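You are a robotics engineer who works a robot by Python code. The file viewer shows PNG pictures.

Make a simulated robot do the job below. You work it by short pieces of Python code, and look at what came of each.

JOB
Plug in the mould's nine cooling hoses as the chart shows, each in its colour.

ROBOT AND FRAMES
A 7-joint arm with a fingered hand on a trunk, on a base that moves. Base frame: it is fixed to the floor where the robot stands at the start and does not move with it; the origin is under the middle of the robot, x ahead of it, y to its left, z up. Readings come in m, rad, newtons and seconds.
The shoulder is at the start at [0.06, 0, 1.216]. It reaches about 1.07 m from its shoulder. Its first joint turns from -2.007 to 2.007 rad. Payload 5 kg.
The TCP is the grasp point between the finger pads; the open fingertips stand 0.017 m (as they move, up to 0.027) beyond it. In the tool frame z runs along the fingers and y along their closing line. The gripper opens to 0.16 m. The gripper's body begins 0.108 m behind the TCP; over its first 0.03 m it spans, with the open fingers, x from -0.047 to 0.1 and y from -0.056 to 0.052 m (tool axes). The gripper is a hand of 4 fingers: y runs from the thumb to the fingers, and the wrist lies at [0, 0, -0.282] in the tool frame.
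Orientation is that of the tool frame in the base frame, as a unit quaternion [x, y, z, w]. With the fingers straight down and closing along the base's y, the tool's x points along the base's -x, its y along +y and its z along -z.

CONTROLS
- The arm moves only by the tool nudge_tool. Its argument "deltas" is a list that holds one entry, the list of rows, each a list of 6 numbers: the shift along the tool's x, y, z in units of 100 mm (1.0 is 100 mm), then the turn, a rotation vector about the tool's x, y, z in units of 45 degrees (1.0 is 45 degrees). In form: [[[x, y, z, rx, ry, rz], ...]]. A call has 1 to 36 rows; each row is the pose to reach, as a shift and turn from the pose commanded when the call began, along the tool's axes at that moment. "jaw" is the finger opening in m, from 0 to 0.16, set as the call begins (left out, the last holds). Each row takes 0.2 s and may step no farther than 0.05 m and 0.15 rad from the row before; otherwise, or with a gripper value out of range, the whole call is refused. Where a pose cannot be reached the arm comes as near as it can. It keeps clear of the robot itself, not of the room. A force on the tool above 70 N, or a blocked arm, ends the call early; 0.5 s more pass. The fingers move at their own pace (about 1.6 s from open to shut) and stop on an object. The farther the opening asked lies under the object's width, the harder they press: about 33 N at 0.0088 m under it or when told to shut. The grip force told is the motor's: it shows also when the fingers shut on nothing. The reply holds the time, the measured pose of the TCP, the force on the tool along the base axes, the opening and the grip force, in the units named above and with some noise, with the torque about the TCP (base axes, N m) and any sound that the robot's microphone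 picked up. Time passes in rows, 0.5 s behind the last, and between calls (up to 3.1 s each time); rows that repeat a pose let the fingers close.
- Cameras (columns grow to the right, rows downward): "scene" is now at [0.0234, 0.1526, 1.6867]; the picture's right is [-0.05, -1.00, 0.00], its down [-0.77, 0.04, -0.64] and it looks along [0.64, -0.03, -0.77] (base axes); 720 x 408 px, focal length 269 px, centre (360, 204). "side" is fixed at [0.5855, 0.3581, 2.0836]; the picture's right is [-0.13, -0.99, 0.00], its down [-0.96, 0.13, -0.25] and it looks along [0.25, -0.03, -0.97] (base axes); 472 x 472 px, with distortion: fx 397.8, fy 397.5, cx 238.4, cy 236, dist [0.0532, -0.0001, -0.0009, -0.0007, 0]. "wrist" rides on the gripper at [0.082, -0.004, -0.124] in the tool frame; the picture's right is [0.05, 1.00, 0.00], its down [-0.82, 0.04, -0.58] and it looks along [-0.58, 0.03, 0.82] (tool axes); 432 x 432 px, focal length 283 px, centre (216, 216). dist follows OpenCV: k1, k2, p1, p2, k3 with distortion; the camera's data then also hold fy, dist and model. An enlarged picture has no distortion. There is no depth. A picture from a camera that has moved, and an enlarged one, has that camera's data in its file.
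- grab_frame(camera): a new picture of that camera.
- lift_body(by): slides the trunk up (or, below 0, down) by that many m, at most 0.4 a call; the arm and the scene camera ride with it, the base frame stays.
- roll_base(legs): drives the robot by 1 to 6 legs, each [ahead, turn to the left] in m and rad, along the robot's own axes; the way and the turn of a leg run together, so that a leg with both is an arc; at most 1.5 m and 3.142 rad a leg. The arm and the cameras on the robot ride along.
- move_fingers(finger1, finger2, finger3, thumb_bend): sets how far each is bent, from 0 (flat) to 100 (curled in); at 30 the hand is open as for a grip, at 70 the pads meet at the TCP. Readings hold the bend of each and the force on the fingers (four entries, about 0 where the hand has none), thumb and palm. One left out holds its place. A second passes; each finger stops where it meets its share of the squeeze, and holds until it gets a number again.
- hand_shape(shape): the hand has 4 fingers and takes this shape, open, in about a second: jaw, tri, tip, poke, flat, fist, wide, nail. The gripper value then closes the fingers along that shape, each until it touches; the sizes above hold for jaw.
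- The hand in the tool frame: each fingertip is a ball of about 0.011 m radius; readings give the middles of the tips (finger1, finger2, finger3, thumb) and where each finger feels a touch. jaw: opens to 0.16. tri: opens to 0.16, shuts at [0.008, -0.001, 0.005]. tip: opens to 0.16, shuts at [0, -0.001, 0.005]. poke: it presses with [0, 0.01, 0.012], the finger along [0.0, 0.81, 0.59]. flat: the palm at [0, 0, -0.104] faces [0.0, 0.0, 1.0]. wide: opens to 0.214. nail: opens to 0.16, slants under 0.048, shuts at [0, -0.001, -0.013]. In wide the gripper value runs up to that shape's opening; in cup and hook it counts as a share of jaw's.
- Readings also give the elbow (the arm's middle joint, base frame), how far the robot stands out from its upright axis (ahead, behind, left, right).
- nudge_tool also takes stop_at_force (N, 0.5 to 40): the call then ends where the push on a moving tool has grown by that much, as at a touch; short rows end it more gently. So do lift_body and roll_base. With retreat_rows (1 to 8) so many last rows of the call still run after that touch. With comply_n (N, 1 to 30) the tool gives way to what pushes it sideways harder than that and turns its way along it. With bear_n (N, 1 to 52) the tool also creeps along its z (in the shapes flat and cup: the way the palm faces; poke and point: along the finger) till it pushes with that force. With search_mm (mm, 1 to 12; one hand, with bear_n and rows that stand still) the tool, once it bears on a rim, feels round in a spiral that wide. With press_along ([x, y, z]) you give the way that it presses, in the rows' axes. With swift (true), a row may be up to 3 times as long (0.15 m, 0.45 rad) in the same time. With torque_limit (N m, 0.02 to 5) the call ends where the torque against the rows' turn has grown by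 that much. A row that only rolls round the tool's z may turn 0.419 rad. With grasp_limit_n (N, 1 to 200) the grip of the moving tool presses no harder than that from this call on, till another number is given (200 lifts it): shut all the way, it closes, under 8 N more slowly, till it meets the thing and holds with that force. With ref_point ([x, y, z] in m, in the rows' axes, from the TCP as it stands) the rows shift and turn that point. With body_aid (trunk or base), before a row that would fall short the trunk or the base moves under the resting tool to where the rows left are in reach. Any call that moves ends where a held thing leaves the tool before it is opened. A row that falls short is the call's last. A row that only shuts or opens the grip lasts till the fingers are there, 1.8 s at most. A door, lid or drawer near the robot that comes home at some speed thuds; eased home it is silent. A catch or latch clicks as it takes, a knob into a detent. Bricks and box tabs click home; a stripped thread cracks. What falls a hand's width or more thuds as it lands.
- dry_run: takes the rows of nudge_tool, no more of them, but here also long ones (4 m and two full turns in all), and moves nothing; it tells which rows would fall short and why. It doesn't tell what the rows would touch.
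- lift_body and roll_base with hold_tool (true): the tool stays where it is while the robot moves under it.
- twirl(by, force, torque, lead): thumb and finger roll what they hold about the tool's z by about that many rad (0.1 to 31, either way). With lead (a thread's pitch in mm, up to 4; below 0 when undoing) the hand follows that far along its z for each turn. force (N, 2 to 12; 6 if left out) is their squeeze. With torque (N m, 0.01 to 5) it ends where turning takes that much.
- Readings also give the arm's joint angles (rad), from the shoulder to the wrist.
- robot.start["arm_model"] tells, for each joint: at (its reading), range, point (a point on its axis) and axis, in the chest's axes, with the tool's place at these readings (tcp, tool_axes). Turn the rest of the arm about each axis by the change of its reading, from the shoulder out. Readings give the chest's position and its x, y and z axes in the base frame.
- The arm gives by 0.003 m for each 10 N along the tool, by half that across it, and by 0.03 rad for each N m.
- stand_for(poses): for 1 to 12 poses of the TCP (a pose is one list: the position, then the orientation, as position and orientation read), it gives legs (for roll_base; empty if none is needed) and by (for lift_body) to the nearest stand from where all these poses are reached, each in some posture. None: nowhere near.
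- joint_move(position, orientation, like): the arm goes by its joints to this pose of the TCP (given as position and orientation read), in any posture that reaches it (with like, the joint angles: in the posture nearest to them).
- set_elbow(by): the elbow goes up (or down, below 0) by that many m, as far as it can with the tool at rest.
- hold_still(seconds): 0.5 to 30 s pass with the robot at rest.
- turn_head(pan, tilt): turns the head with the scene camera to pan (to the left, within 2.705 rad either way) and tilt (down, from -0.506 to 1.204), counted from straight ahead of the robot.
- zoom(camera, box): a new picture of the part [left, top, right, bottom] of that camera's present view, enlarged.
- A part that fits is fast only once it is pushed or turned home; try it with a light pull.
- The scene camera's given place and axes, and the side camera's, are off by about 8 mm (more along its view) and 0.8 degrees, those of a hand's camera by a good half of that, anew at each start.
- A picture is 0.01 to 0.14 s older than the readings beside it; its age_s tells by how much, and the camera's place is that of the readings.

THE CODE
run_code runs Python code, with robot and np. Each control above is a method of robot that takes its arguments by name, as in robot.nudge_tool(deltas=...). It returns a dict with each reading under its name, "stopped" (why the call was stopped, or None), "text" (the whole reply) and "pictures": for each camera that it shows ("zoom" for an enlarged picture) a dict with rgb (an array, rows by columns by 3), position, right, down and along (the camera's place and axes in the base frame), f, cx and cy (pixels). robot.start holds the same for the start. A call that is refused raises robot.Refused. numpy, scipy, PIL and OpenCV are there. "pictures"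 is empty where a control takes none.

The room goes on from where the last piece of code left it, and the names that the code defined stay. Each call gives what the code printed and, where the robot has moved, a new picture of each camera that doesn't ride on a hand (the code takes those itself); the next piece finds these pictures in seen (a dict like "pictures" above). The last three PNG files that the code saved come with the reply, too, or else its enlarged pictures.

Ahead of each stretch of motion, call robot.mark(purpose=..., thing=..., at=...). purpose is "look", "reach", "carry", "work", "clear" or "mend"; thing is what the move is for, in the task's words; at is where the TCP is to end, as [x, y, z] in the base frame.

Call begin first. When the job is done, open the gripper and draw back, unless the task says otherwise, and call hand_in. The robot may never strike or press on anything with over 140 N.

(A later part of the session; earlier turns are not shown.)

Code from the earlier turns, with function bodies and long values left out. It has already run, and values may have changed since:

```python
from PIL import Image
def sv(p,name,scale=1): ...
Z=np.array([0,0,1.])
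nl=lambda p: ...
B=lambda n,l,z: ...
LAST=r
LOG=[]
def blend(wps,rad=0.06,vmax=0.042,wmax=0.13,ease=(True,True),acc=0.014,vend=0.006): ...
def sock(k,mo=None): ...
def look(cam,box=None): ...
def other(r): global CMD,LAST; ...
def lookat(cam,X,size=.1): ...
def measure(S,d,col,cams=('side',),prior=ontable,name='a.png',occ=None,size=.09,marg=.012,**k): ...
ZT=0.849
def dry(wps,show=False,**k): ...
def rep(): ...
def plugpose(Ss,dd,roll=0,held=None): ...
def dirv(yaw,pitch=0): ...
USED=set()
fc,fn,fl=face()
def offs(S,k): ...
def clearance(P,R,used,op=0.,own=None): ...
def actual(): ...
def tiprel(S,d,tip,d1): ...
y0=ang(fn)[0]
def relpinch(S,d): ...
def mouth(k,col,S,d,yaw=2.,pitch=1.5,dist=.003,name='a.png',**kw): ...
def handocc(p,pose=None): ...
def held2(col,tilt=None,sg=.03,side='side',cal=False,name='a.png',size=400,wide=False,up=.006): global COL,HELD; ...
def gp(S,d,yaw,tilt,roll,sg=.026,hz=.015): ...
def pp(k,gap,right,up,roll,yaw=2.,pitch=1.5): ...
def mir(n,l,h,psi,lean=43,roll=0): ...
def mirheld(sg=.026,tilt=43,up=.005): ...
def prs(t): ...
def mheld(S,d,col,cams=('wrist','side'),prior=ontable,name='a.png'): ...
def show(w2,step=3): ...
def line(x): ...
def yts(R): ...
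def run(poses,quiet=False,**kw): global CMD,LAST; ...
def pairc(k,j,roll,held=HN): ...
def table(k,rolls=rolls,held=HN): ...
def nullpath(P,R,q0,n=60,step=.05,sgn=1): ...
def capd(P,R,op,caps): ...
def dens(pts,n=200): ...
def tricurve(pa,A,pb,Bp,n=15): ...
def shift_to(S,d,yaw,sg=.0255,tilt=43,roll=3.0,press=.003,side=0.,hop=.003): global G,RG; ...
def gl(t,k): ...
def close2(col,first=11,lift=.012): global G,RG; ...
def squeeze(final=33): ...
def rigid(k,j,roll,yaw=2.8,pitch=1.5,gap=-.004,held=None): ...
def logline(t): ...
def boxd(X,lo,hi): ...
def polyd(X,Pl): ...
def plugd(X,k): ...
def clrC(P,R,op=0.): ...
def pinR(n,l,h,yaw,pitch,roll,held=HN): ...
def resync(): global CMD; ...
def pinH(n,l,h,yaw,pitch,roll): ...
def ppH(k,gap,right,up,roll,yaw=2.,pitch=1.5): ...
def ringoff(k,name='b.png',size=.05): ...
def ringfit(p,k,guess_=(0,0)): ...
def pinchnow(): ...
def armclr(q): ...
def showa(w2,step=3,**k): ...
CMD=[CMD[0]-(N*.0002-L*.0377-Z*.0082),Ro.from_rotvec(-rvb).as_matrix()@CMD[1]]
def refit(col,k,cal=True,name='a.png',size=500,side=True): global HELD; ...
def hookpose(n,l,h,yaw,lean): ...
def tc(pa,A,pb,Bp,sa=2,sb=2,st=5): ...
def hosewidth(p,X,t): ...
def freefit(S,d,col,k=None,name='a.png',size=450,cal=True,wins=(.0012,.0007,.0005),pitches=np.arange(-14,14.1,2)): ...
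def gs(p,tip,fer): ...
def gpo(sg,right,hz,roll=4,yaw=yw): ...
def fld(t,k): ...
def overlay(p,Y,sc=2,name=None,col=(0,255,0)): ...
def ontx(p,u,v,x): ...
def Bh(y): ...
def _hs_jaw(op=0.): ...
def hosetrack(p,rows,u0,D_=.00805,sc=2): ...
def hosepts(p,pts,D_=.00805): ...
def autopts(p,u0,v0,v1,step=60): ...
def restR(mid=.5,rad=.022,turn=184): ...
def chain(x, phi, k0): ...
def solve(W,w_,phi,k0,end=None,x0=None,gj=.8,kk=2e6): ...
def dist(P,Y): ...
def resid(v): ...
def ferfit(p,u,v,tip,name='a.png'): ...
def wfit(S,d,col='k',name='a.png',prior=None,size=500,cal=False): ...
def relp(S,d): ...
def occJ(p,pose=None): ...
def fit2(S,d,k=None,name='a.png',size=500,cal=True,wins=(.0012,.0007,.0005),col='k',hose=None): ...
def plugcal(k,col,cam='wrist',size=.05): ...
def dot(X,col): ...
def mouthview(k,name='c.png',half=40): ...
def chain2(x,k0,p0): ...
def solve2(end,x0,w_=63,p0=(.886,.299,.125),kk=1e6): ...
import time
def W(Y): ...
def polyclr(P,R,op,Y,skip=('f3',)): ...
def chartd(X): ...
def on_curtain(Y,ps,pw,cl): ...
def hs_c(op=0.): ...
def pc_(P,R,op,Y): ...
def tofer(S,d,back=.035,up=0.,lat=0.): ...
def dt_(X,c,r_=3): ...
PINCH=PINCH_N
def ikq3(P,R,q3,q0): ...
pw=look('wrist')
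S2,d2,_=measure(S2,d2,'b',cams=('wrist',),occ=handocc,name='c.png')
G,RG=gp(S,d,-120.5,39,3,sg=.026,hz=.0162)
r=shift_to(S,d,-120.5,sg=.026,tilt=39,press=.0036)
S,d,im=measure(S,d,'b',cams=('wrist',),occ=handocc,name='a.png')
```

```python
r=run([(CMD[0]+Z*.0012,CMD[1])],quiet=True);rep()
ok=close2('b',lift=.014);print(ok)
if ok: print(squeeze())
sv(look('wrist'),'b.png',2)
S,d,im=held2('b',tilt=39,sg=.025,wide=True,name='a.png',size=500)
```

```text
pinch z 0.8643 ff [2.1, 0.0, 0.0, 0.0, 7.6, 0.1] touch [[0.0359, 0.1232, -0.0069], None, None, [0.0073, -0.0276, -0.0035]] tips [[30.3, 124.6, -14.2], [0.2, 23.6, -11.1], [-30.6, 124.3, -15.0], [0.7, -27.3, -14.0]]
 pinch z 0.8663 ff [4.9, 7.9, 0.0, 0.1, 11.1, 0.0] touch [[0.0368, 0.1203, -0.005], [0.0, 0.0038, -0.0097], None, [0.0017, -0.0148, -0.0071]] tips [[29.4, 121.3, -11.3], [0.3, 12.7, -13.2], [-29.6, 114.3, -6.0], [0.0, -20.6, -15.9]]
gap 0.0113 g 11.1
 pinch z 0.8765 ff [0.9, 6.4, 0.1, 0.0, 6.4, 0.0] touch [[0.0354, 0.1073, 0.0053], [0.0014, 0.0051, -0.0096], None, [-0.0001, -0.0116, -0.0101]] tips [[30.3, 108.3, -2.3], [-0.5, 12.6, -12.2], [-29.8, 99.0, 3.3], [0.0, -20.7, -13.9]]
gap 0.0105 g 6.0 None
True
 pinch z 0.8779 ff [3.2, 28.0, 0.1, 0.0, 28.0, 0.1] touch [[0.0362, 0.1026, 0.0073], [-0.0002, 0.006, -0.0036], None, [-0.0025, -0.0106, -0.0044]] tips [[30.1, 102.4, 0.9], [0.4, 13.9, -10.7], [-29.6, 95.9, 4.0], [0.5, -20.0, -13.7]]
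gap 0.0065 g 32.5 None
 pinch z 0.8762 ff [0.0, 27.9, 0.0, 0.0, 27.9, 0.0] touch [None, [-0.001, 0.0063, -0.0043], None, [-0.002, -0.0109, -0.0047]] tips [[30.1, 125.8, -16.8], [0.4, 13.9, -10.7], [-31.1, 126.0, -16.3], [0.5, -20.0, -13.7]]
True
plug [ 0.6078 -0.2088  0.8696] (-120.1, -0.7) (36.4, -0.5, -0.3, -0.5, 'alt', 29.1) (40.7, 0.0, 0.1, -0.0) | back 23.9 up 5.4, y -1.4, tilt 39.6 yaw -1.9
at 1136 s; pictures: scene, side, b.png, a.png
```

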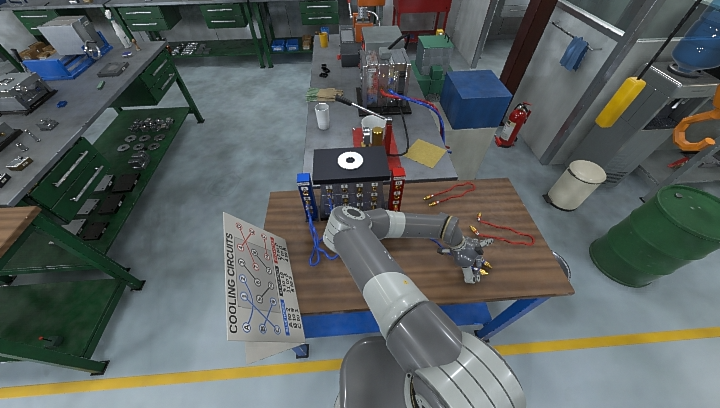

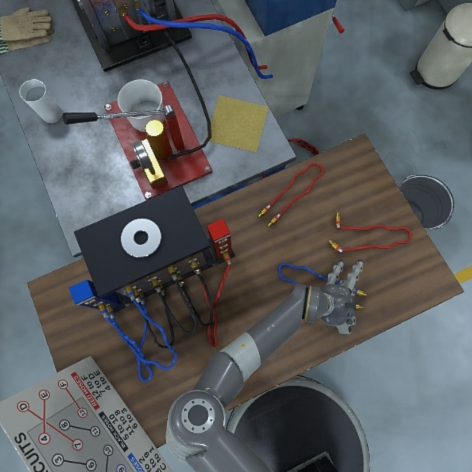

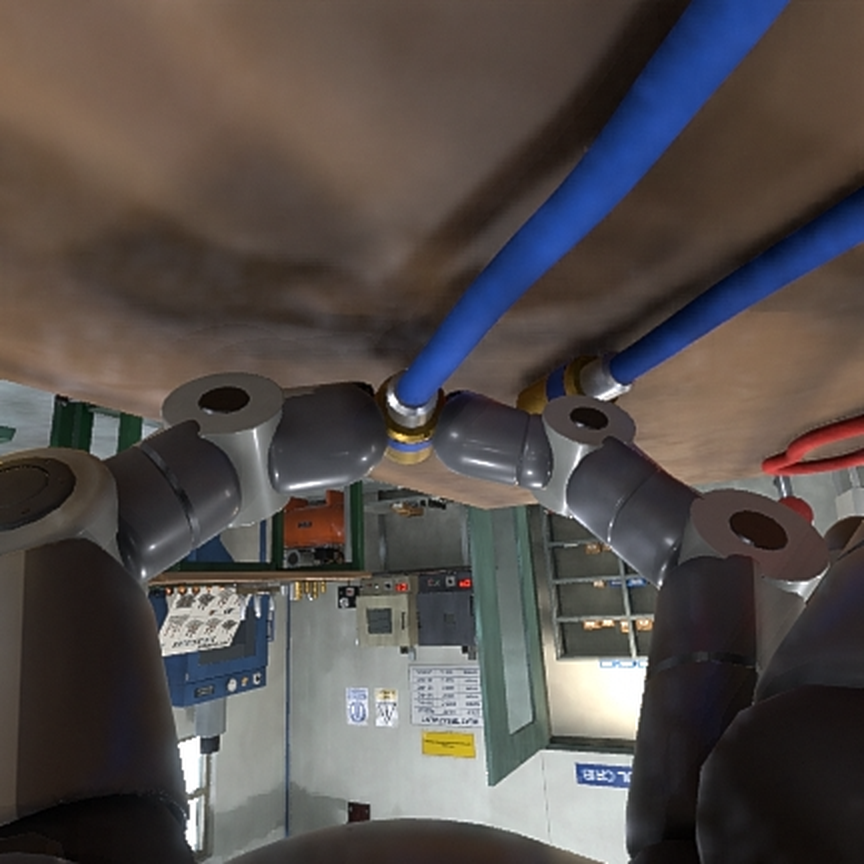

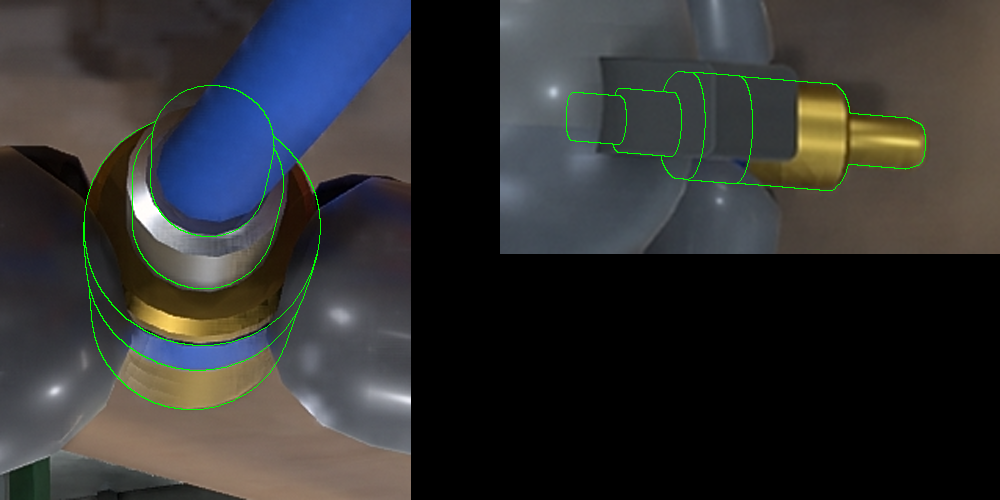

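```python
print(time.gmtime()[3:5])
for roll in (-6,-3,0,3):
  for yaw in (0,3):
    P,R=plugpose(sock('2')-fn*.005,dirv(y0+yaw,1.5),roll);print(roll,yaw,[(round(a*1e3),b) for a,b in clearance(P,R,USED)[:5]])
resync()
w=[pinH(.635,-.20,.08,-116,-3,3),pinH(.69,-.225,.115,-100,-6,3),pinH(.76,-.21,.12,-72,-6,3),pinH(.805,-.09,.155,-18,-4,3),pinH(.79,.08,.215,10,-4,3),pinH(.79,.22,.23,8,-2,2)]
showa(w,step=4,vmax=.03,wmax=.1,rad=.04)
```

```text
(12, 47)
-6 0 [(0, 'f2-1'), (1, 'f3-mfL'), (6, 'th-3'), (12, 'f3-top'), (17, 'th-face')]
-6 3 [(2, 'f2-1'), (4, 'th-3'), (8, 'f3-mfL'), (16, 'th-face'), (16, 'f3-top')]
-3 0 [(1, 'f3-mfL'), (1, 'f2-1'), (4, 'th-3'), (9, 'f3-top'), (17, 'th-face')]
-3 3 [(2, 'th-3'), (4, 'f2-1'), (8, 'f3-mfL'), (13, 'f3-top'), (16, 'th-face')]
0 0 [(2, 'f3-mfL'), (3, 'th-3'), (3, 'f2-1'), (5, 'f3-top'), (17, 'th-face')]
0 3 [(1, 'th-3'), (5, 'f2-1'), (8, 'f3-mfL'), (10, 'f3-top'), (16, 'th-face')]
3 0 [(1, 'th-3'), (2, 'f3-top'), (2, 'f3-mfL'), (4, 'f2-1'), (17, 'f3-face')]
3 3 [(-1, 'th-3'), (6, 'f2-1'), (7, 'f3-top'), (9, 'f3-mfL'), (16, 'th-face')]
resync [-1.1  0.6 -0.6] [0.11 0.04 0.09]
[ 0.623 -0.19   0.039] [-0.52  1.72 -1.04  1.75 -1.78 -0.7   2.94  0.  ] (0.325, array([0.57, 0.29, 1.29])) (551, 'wrist')
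[ 0.679 -0.219  0.107] [-0.43  1.52 -1.07  1.79 -1.71 -0.61  2.39  0.  ] (0.395, array([0.59, 0.26, 1.37])) (592, 'cam')
[ 0.738 -0.214  0.118] [-0.36  1.38 -0.97  1.8  -1.41 -0.42  1.6   0.  ] (0.434, array([0.6 , 0.24, 1.42])) (595, 'cam')
[ 0.771 -0.179  0.129] [-0.43  1.41 -1.03  1.89 -0.83 -0.64  0.9   0.  ] (0.416, array([0.59, 0.26, 1.41])) (581, 'cam')
[ 0.789 -0.129  0.143] [-0.5   1.44 -1.09  1.98 -0.55 -0.96  0.55  0.  ] (0.394, array([0.58, 0.29, 1.4 ])) (561, 'f1')
[ 0.803 -0.068  0.163] [-0.54  1.4  -1.11  2.03 -0.47 -1.23  0.32  0.  ] (0.392, array([0.58, 0.3 , 1.41])) (491, 'f1')
[0.793 0.039 0.201] [-0.7   1.31 -1.15  2.15 -0.49 -1.39  0.19  0.  ] (0.379, array([0.54, 0.35, 1.45])) (403, 'f1')
[0.79  0.153 0.223] [-0.97  1.25 -1.18  2.22 -0.51 -1.3   0.22  0.  ] (0.349, array([0.47, 0.42, 1.47])) (318, 'f1')
[0.79 0.22 0.23] [-1.15  1.24 -1.19  2.23 -0.53 -1.15  0.29  0.  ] (0.325, array([0.41, 0.46, 1.48])) (264, 'f1')
32 every row is in reach
at 1136 s; pictures: scene, side
```

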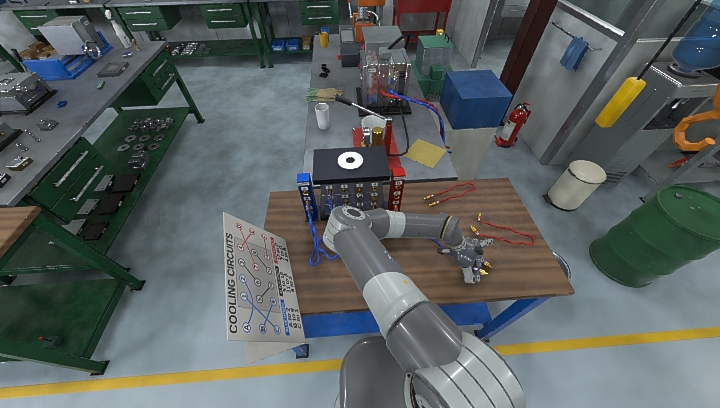

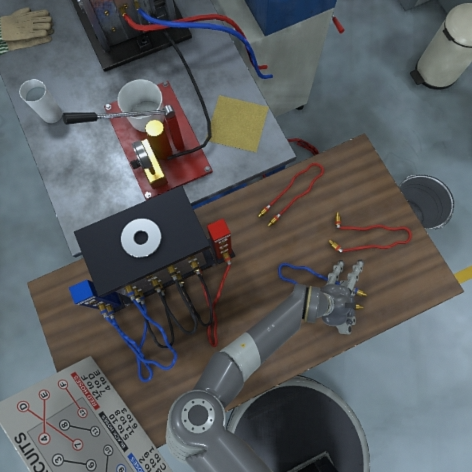

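```python
robot.mark(purpose='carry',thing='last blue hose, first plug to port 2',at=ppH('2',0,0,0,-2)[0].tolist())
r=run(dry(w[:4],vmax=.03,wmax=.11,rad=.04));rep()
sv(look('wrist'),'b.png',2);sv(lookat('side',B(.70,-.05,ZT+.05),.55),'a.png',2)
```

```text
t 1140.5 nl [ 0.8129 -0.0917  0.9943] err [-0.06   -1.7182  0.7515] F [ 0.2 -0.2  0.7] T [0.01 0.02 0.02] gap 0.1327 grip 28.4 q [-0.5   1.43 -1.12  1.99 -0.48 -1.2   0.36]  
 pinch z 1.0041 ff [0.0, 27.8, 0.0, 0.0, 27.9, 0.0] touch [None, [-0.0015, 0.0058, -0.0041], None, [-0.0015, -0.0114, -0.0039]] tips [[29.9, 125.1, -15.8], [0.4, 13.9, -10.7], [-31.1, 126.0, -16.3], [0.3, -19.5, -13.9]]
at 1140 s; pictures: scene, side, b.png, a.png
```

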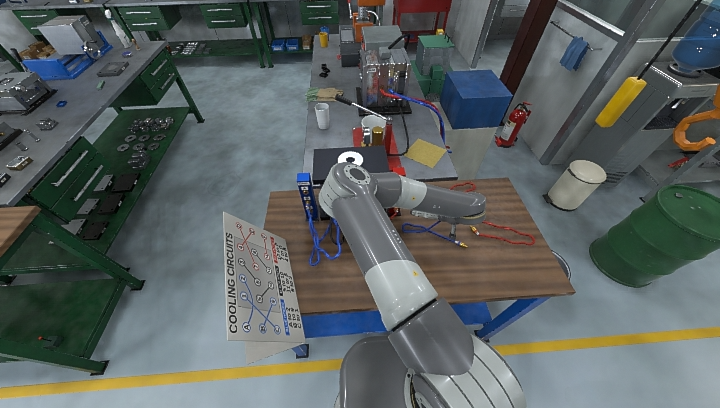

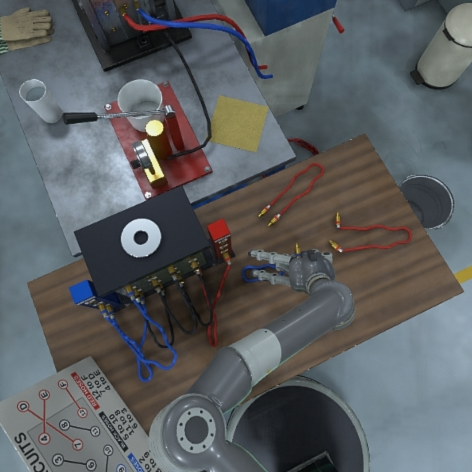

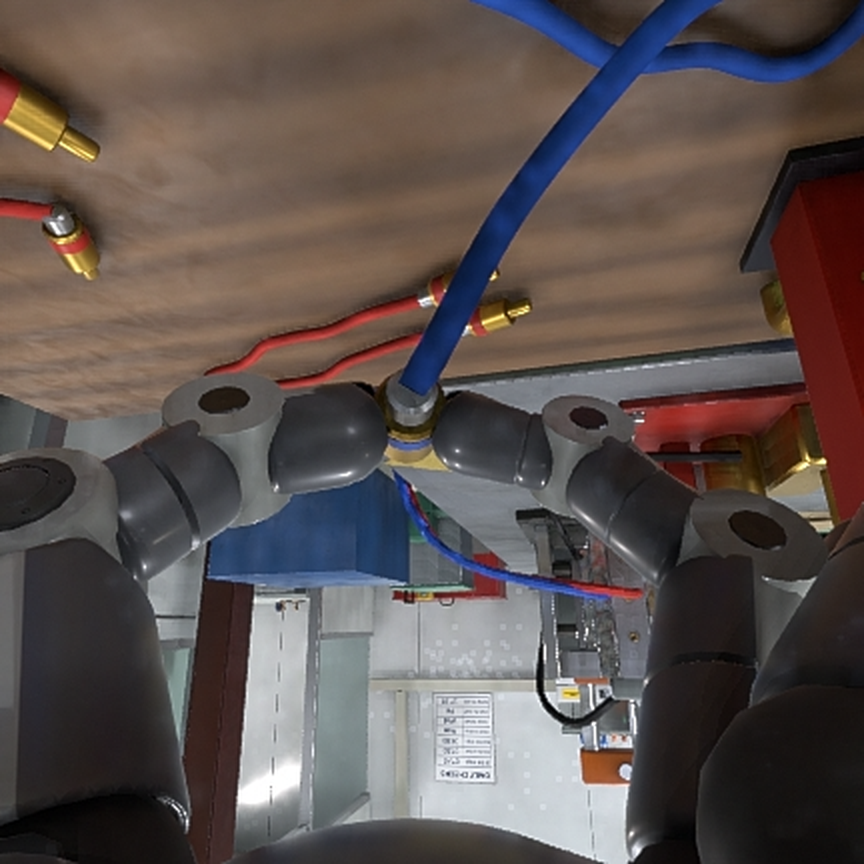

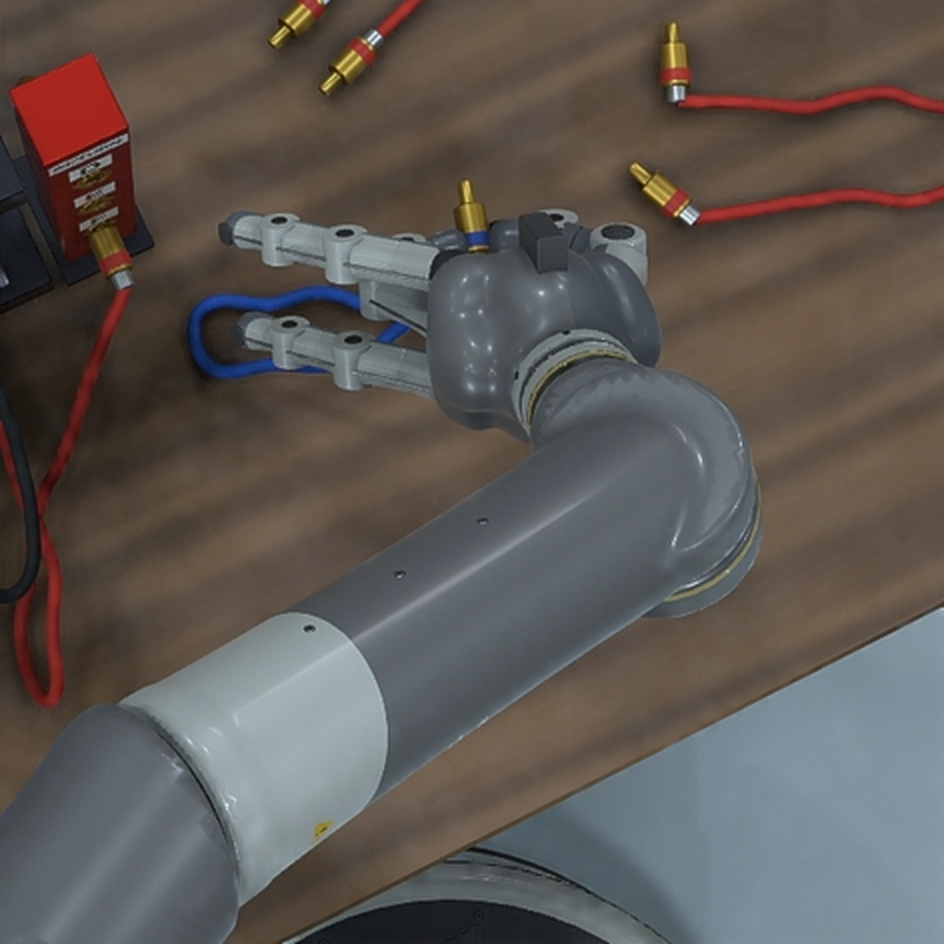

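```python
w=[pinH(.848,-.03,.195,12,-3,3),pinH(.85,.10,.228,20,-3,3),pinH(.84,.21,.232,14,-2,2)]
ps_=blend([tuple(CMD)]+w,vmax=.03,wmax=.11,rad=.04)
for p_ in ps_[::2]+[ps_[-1]]: print((nl(p_[0]+p_[1]@PINCH)-[0,0,ZT]).round(3),[(round(a*1e3),b) for a,b in clearance(*p_,USED)[:2]])
showa(w,step=4,vmax=.03,wmax=.11,rad=.04)
```

```text
[ 0.809 -0.085  0.158] [(56, 'f3-mfR'), (100, 'f1-F')]
[ 0.824 -0.063  0.173] [(58, 'f3-mfR'), (86, 'f3-top')]
[ 0.841 -0.037  0.189] [(68, 'f3-mfR'), (71, 'f3-top')]
[0.849 0.005 0.204] [(66, 'f3-top'), (75, 'f2-mfR')]
[0.849 0.06  0.218] [(57, 'th-mfR'), (73, 'f3-top')]
[0.848 0.116 0.228] [(52, 'th-mfR'), (54, 'th-top')]
[0.843 0.173 0.231] [(49, 'th-top'), (60, 'th-face')]
[0.84  0.21  0.232] [(51, 'f2-3'), (54, 'th-top')]
[0.84  0.21  0.232] [(51, 'f2-3'), (54, 'th-top')]
[ 0.809 -0.085  0.158] [-0.5   1.42 -1.12  1.99 -0.47 -1.23  0.33  0.  ] (0.398, array([0.58, 0.29, 1.41])) (507, 'f1')
[ 0.841 -0.037  0.189] [-0.46  1.37 -1.15  1.91 -0.52 -1.48  0.19  0.  ] (0.419, array([0.59, 0.27, 1.43])) (477, 'f1')
[0.849 0.06  0.218] [-0.63  1.31 -1.18  1.95 -0.57 -1.51  0.17  0.  ] (0.397, array([0.56, 0.32, 1.45])) (410, 'f1')
[0.843 0.173 0.231] [-0.92  1.28 -1.2   2.06 -0.57 -1.34  0.25  0.  ] (0.347, array([0.49, 0.41, 1.46])) (318, 'f1')
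[0.84  0.21  0.232] [-1.02  1.28 -1.2   2.08 -0.58 -1.25  0.3   0.  ] (0.332, array([0.46, 0.43, 1.46])) (286, 'f1')
15 every row is in reach
at 1140 s; pictures: scene, side
```

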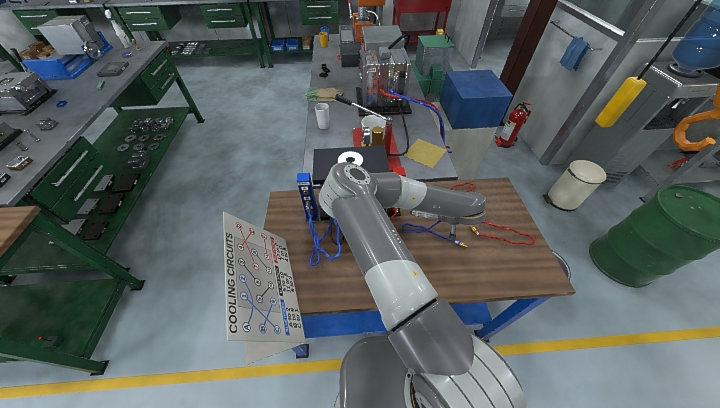

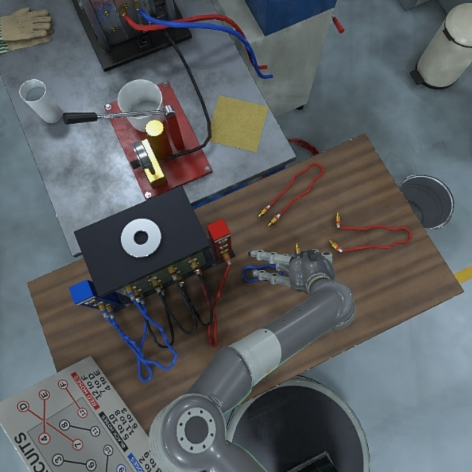

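```python
r=run(dry([pinH(.855,-.03,.195,12,-3,3),pinH(.855,.11,.23,20,-3,3)],vmax=.03,wmax=.11,rad=.04));rep()
sv(look('wrist'),'b.png',2);sv(lookat('side',B(.75,.08,ZT+.05),.45),'a.png',2);sv(lookat('scene',B(.75,.08,ZT+.05),.3),'c.png',1.5)
```

```text
t 1143.0 nl [0.8632 0.1114 1.0681] err [ 1.7966 -3.554  -0.5813] F [ 0.1 -0.7  0.7] T [-0.02  0.01 -0.01] gap 0.1327 grip 27.9 q [-0.72  1.3  -1.19  1.96 -0.59 -1.48  0.2 ]  
 pinch z 1.0786 ff [0.0, 28.0, 0.0, 0.0, 27.9, 0.0] touch [None, [-0.0008, 0.0065, -0.0043], None, [-0.0022, -0.0106, -0.0044]] tips [[29.9, 125.1, -15.8], [0.4, 13.9, -10.7], [-31.1, 126.0, -16.3], [-0.2, -19.8, -14.6]]
at 1145 s; pictures: scene, side, b.png, a.png, c.png
```

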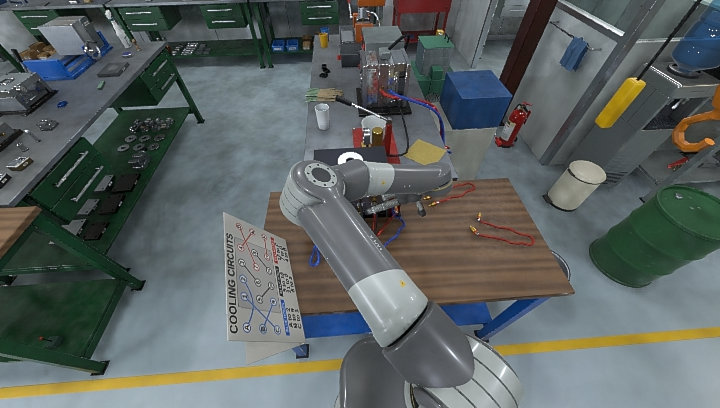

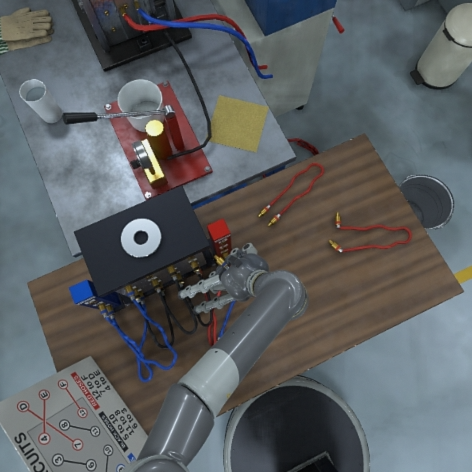

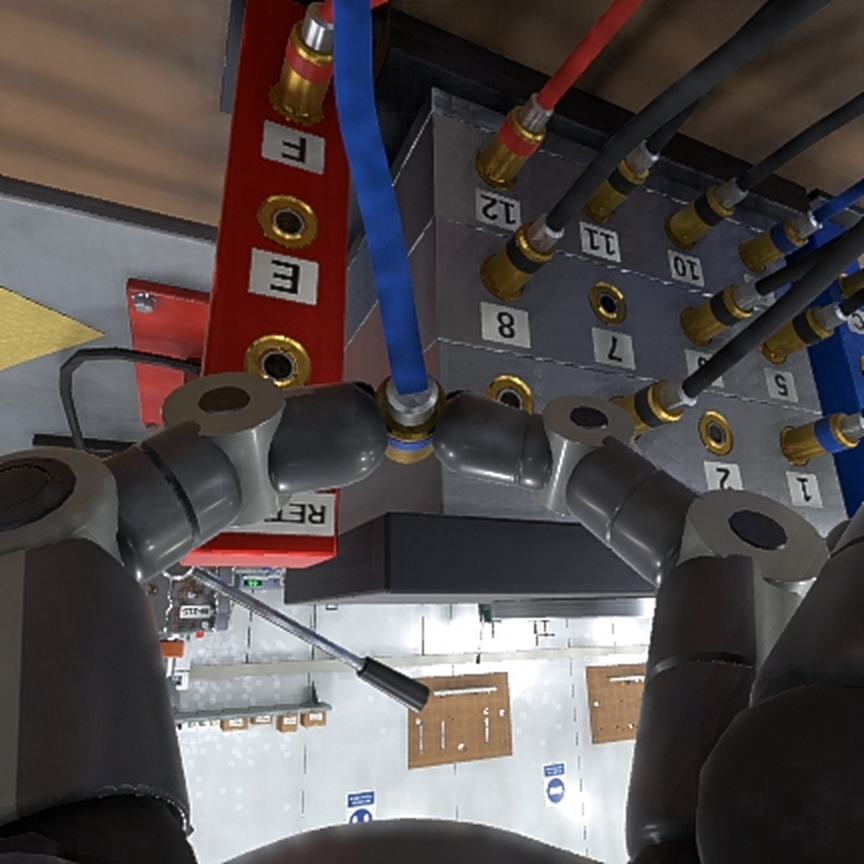

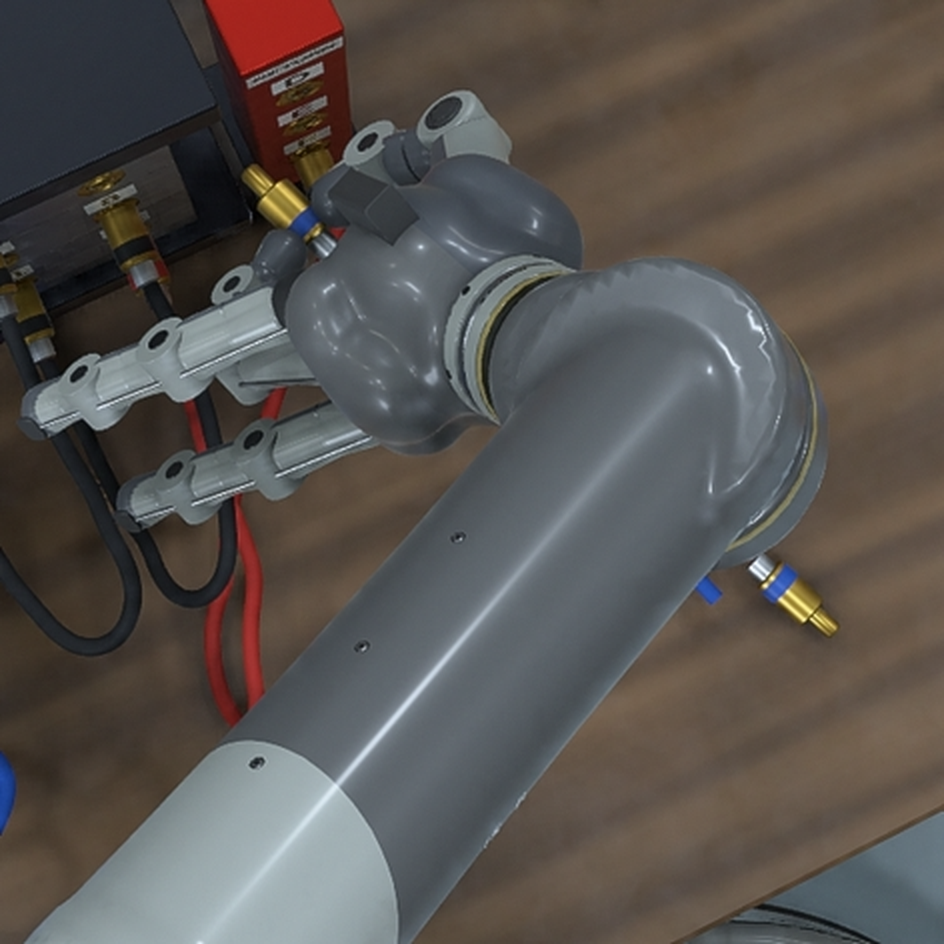

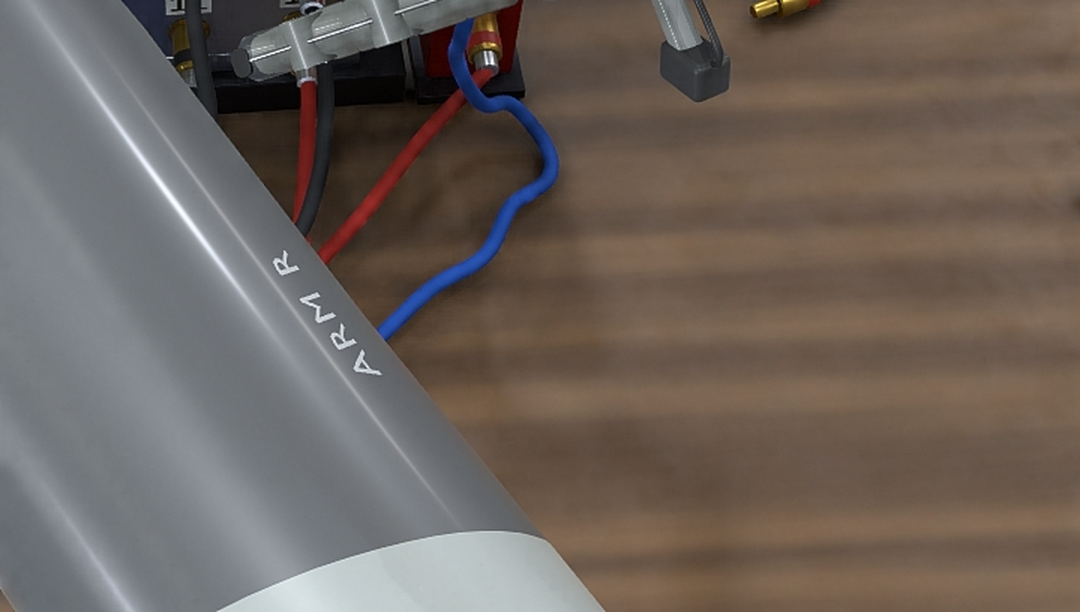

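```python
print(LOG[-1][:600])
sv(look('side'),'a.png',2);sv(look('scene',[250,150,550,320]),'c.png',2);sv(look('wrist'),'b.png',1)
```

```text
time: 1143.0
position: [0.7865, 0.3727, 1.0681]
orientation: [-0.313, 0.896, 0.13, 0.287]
force: [0.3, -0.6, 0.7]
wrist_torque: [-0.02, 0.0, -0.01]
finger_gap: 0.1327
grasp_force: 27.9
shape: fingers
bend: [1.0, 73.0, 0.0, 57.0]
finger forces: [0.0, 28.0, 0.0, 0.0, 27.9, 0.0]
fingertips: [[0.0299, 0.1251, -0.0158], [0.0004, 0.0139, -0.0107], [-0.0311, 0.126, -0.0163], [-0.0002, -0.0198, -0.0146]]
touch: [-, [-0.0008, 0.0065, -0.0043], -, [-0.0022, -0.0106, -0.0044]]
joint angles: [-0.717, 1.302, -1.19, 1.957, -0.586, -1.477, 0.201]
elbow: [0.4038, 0.5023, 1.4592]
joints allow a turn about the
at 1145 s; pictures: a.png, c.png, b.png
```

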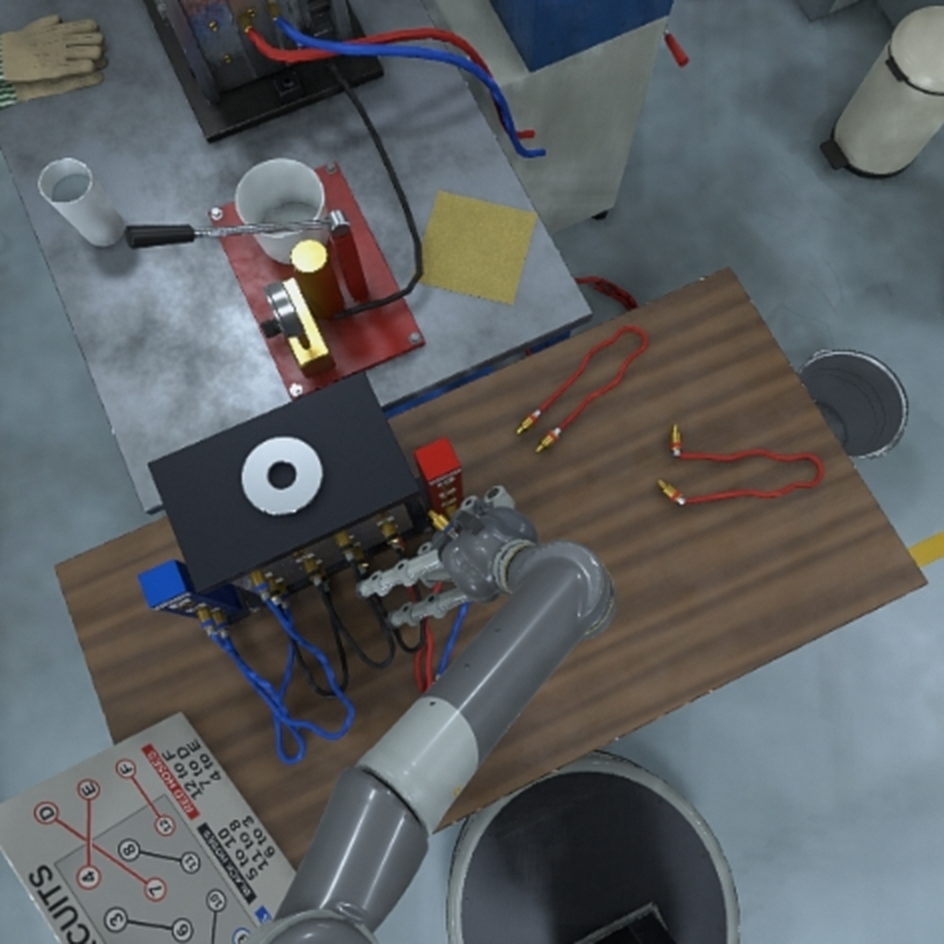

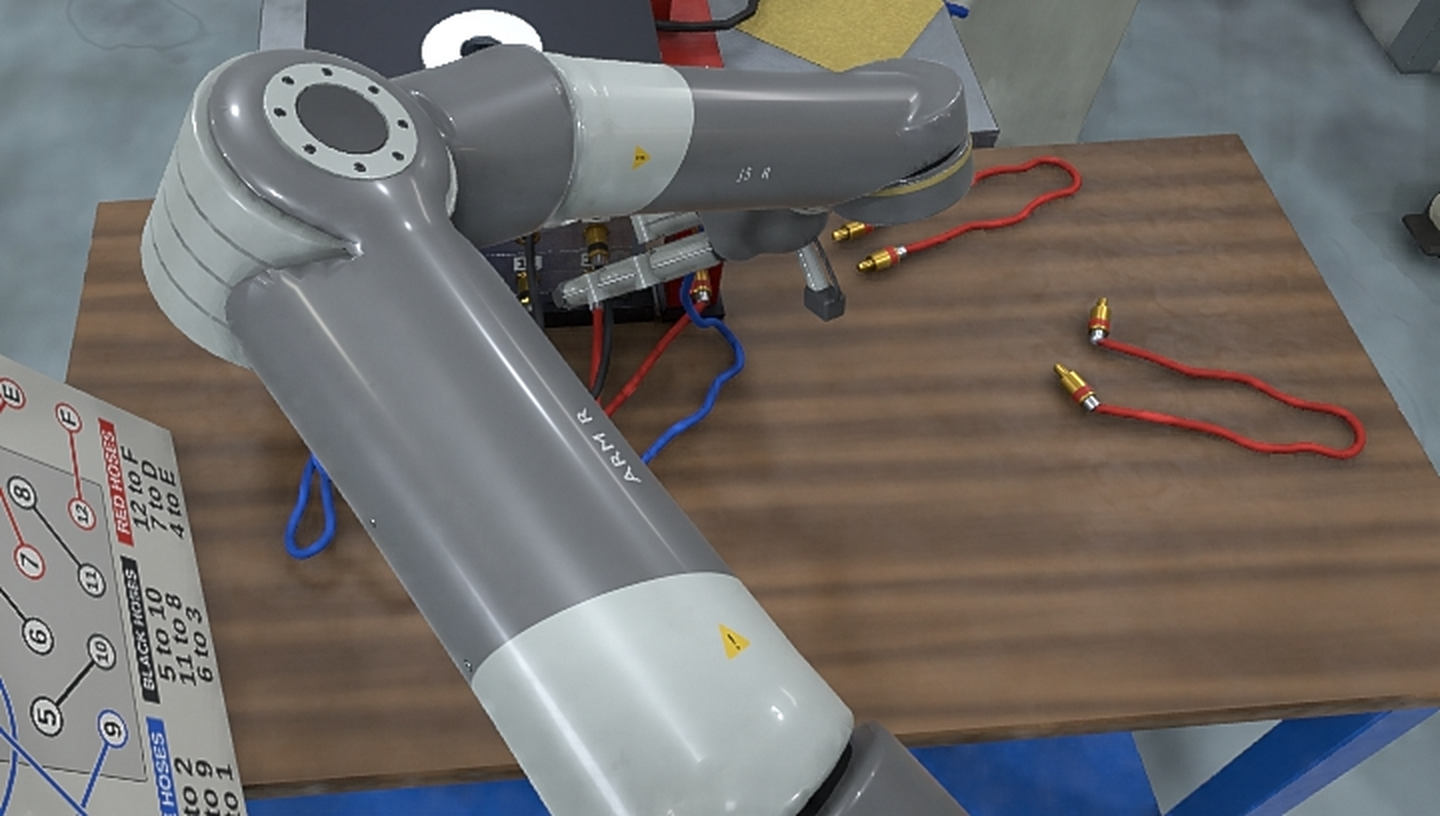

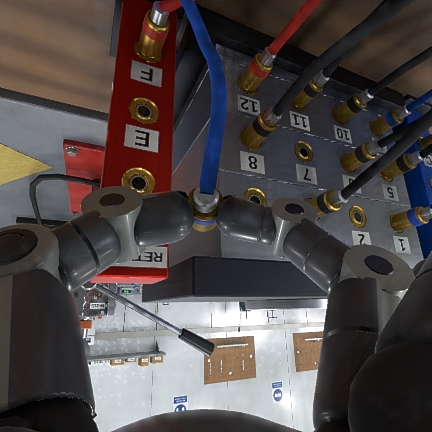

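```python
Pp=ppH('2',.028,0,0,-2,yaw=2,pitch=1.5)
w=[pinH(.835,.20,.235,12,-2,1),pinH(.84,.292,.228,4,0,-2),Pp]
r=run(dry(w,vmax=.026,wmax=.1,rad=.03)+[Pp]);rep()
S,d,im=held2('b',cal=True,wide=True,name='a.png',size=500);print(offs(S+d*.014,'2'))
sv(look('wrist'),'b.png',2);sv(lookat('side',B(.75,.2,ZT+.05),.45),'c.png',2)
```

```text
t 1147.9 nl [0.8806 0.2977 1.0308] err [ 0.8436 -2.628   0.8561] F [ 0.1 -0.7 -0.7] T [0.02 0.03 0.01] gap 0.1327 grip 27.6 q [-1.23  1.42 -1.16  1.93 -0.64 -0.79  0.55]  
 pinch z 1.0403 ff [0.0, 27.8, 0.0, 0.1, 28.2, 0.0] touch [None, [-0.0015, 0.0064, -0.0039], None, [-0.001, -0.0107, -0.0035]] tips [[29.9, 125.1, -15.8], [0.4, 13.9, -10.7], [-31.1, 126.0, -16.3], [0.0, -19.7, -13.2]]
sockets 1 [0.3 1.3] [0. 0.]
plug [0.8972 0.2951 1.0329] (0.4, 2.9) (32.2, 1.0, -0.5, 0.0, 'alt', 24.9) (30.7, 0.0, 0.1, 0.2) | back 24.6 up 6.2, y -1.5, tilt 38.3 yaw -3.3
[-12.4  -4.   -0.4]
at 1149 s; pictures: scene, side, a.png, b.png, c.png
```

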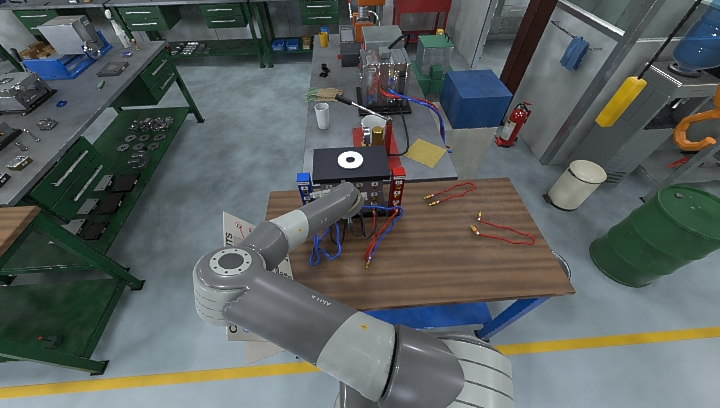

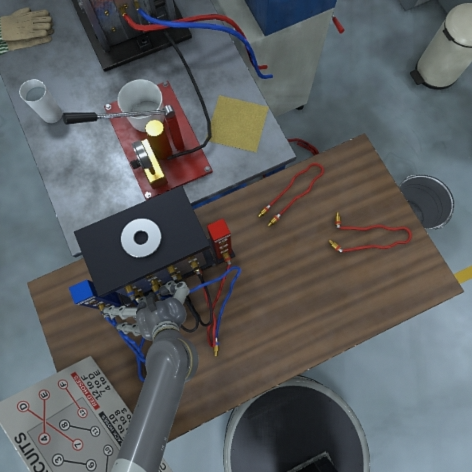

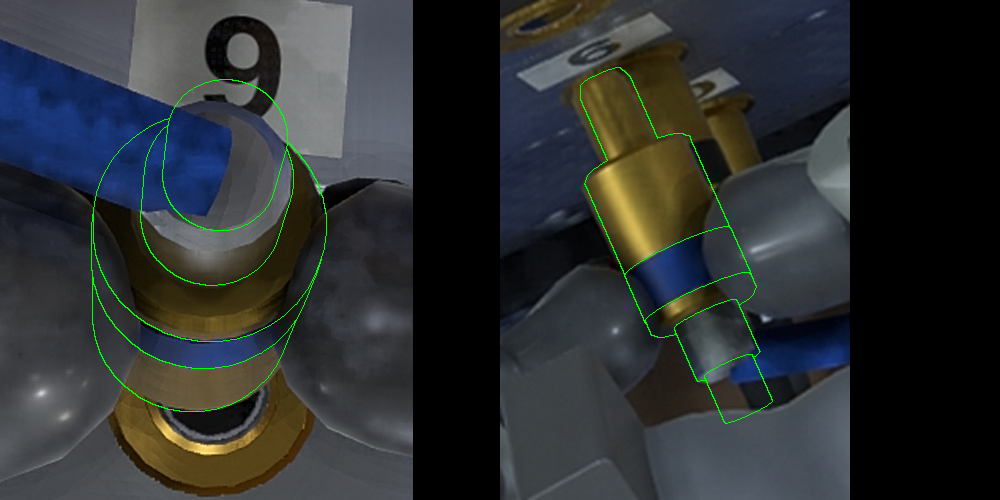

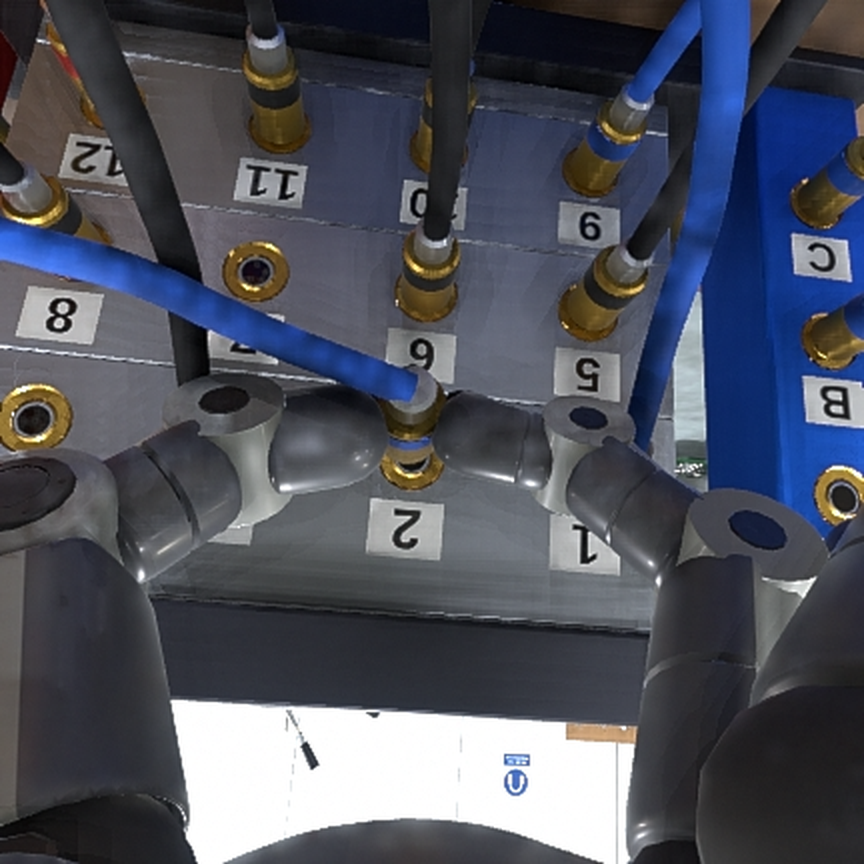

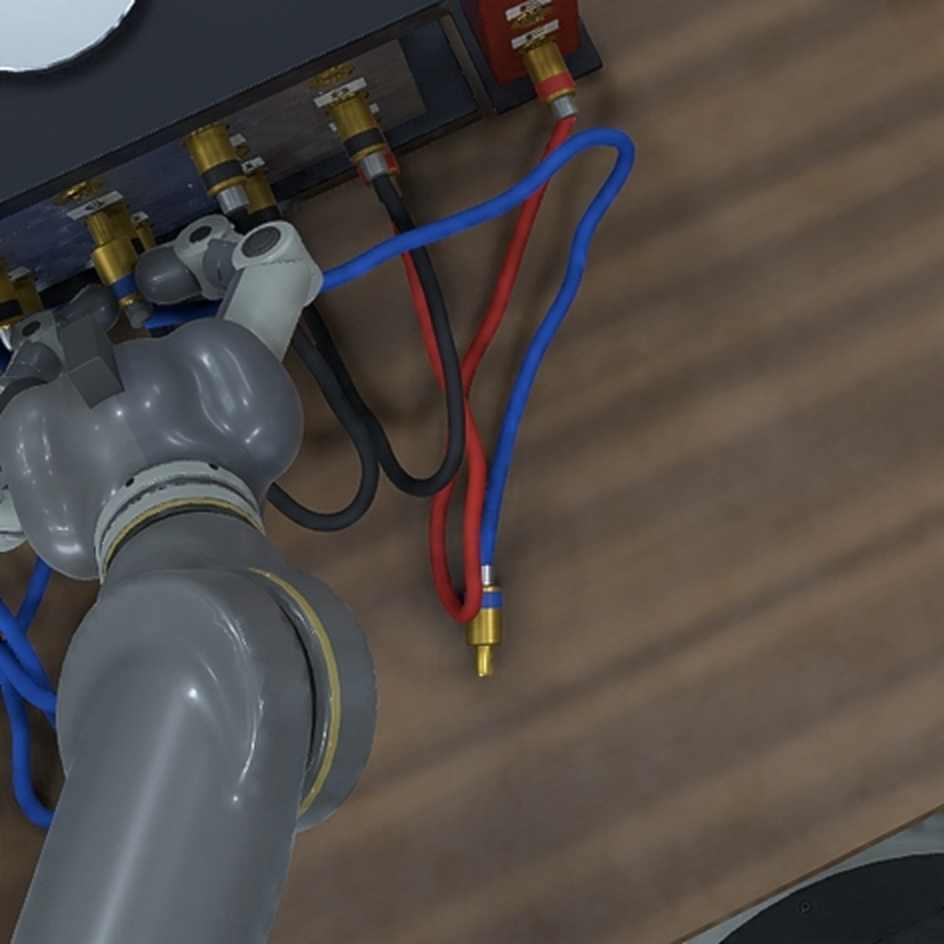

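```python
for yaw in (0,1.5):
    P,R=tiprel(S,d,sock('2')+fn*.016,dirv(y0+yaw,1));print(yaw,yts(R),[(round(a*1e3),b) for a,b in clearance(P,R,USED)[:5]])
S,d,o=mouth('2','b',S,d,yaw=1.,pitch=1.5,dist=.003)
mouthview('2');sh6,im6=plugcal('6','k');Image.fromarray(im6).save('b.png')
```

```text
0 (np.float64(0.8), np.float64(39.2), np.float64(-4.5)) [(-2, 'f3-mfL'), (-2, 'f2-1'), (3, 'f3-top'), (6, 'th-3'), (11, 'th-face')]
1.5 (np.float64(2.3), np.float64(39.2), np.float64(-4.5)) [(-1, 'f2-1'), (1, 'f3-mfL'), (5, 'th-3'), (5, 'f3-top'), (10, 'th-face')]
sockets 1 [-0.1  0.7] [0. 0.]
plug [0.9067 0.2999 1.0332] (-0.0, 1.6) (32.0, 0.0, -0.1, 0.0, 'alt', 26.8) (32.8, 0.0, 0.0, 0.4) | back 25.3 up 6.5, y -1.6, tilt 38.3 yaw -3.7
tip [-2.9  0.7 -0.4] dir (-0.0, 1.6) f3 gap 18.8 F [-0.7  0.1  0.7]
wrist 6 [-0.5  0.5] [-25.1  -0.5   0.6] (0.3, 0.1)
at 1150 s; pictures: scene, side, a.png, c.png, b.png
```

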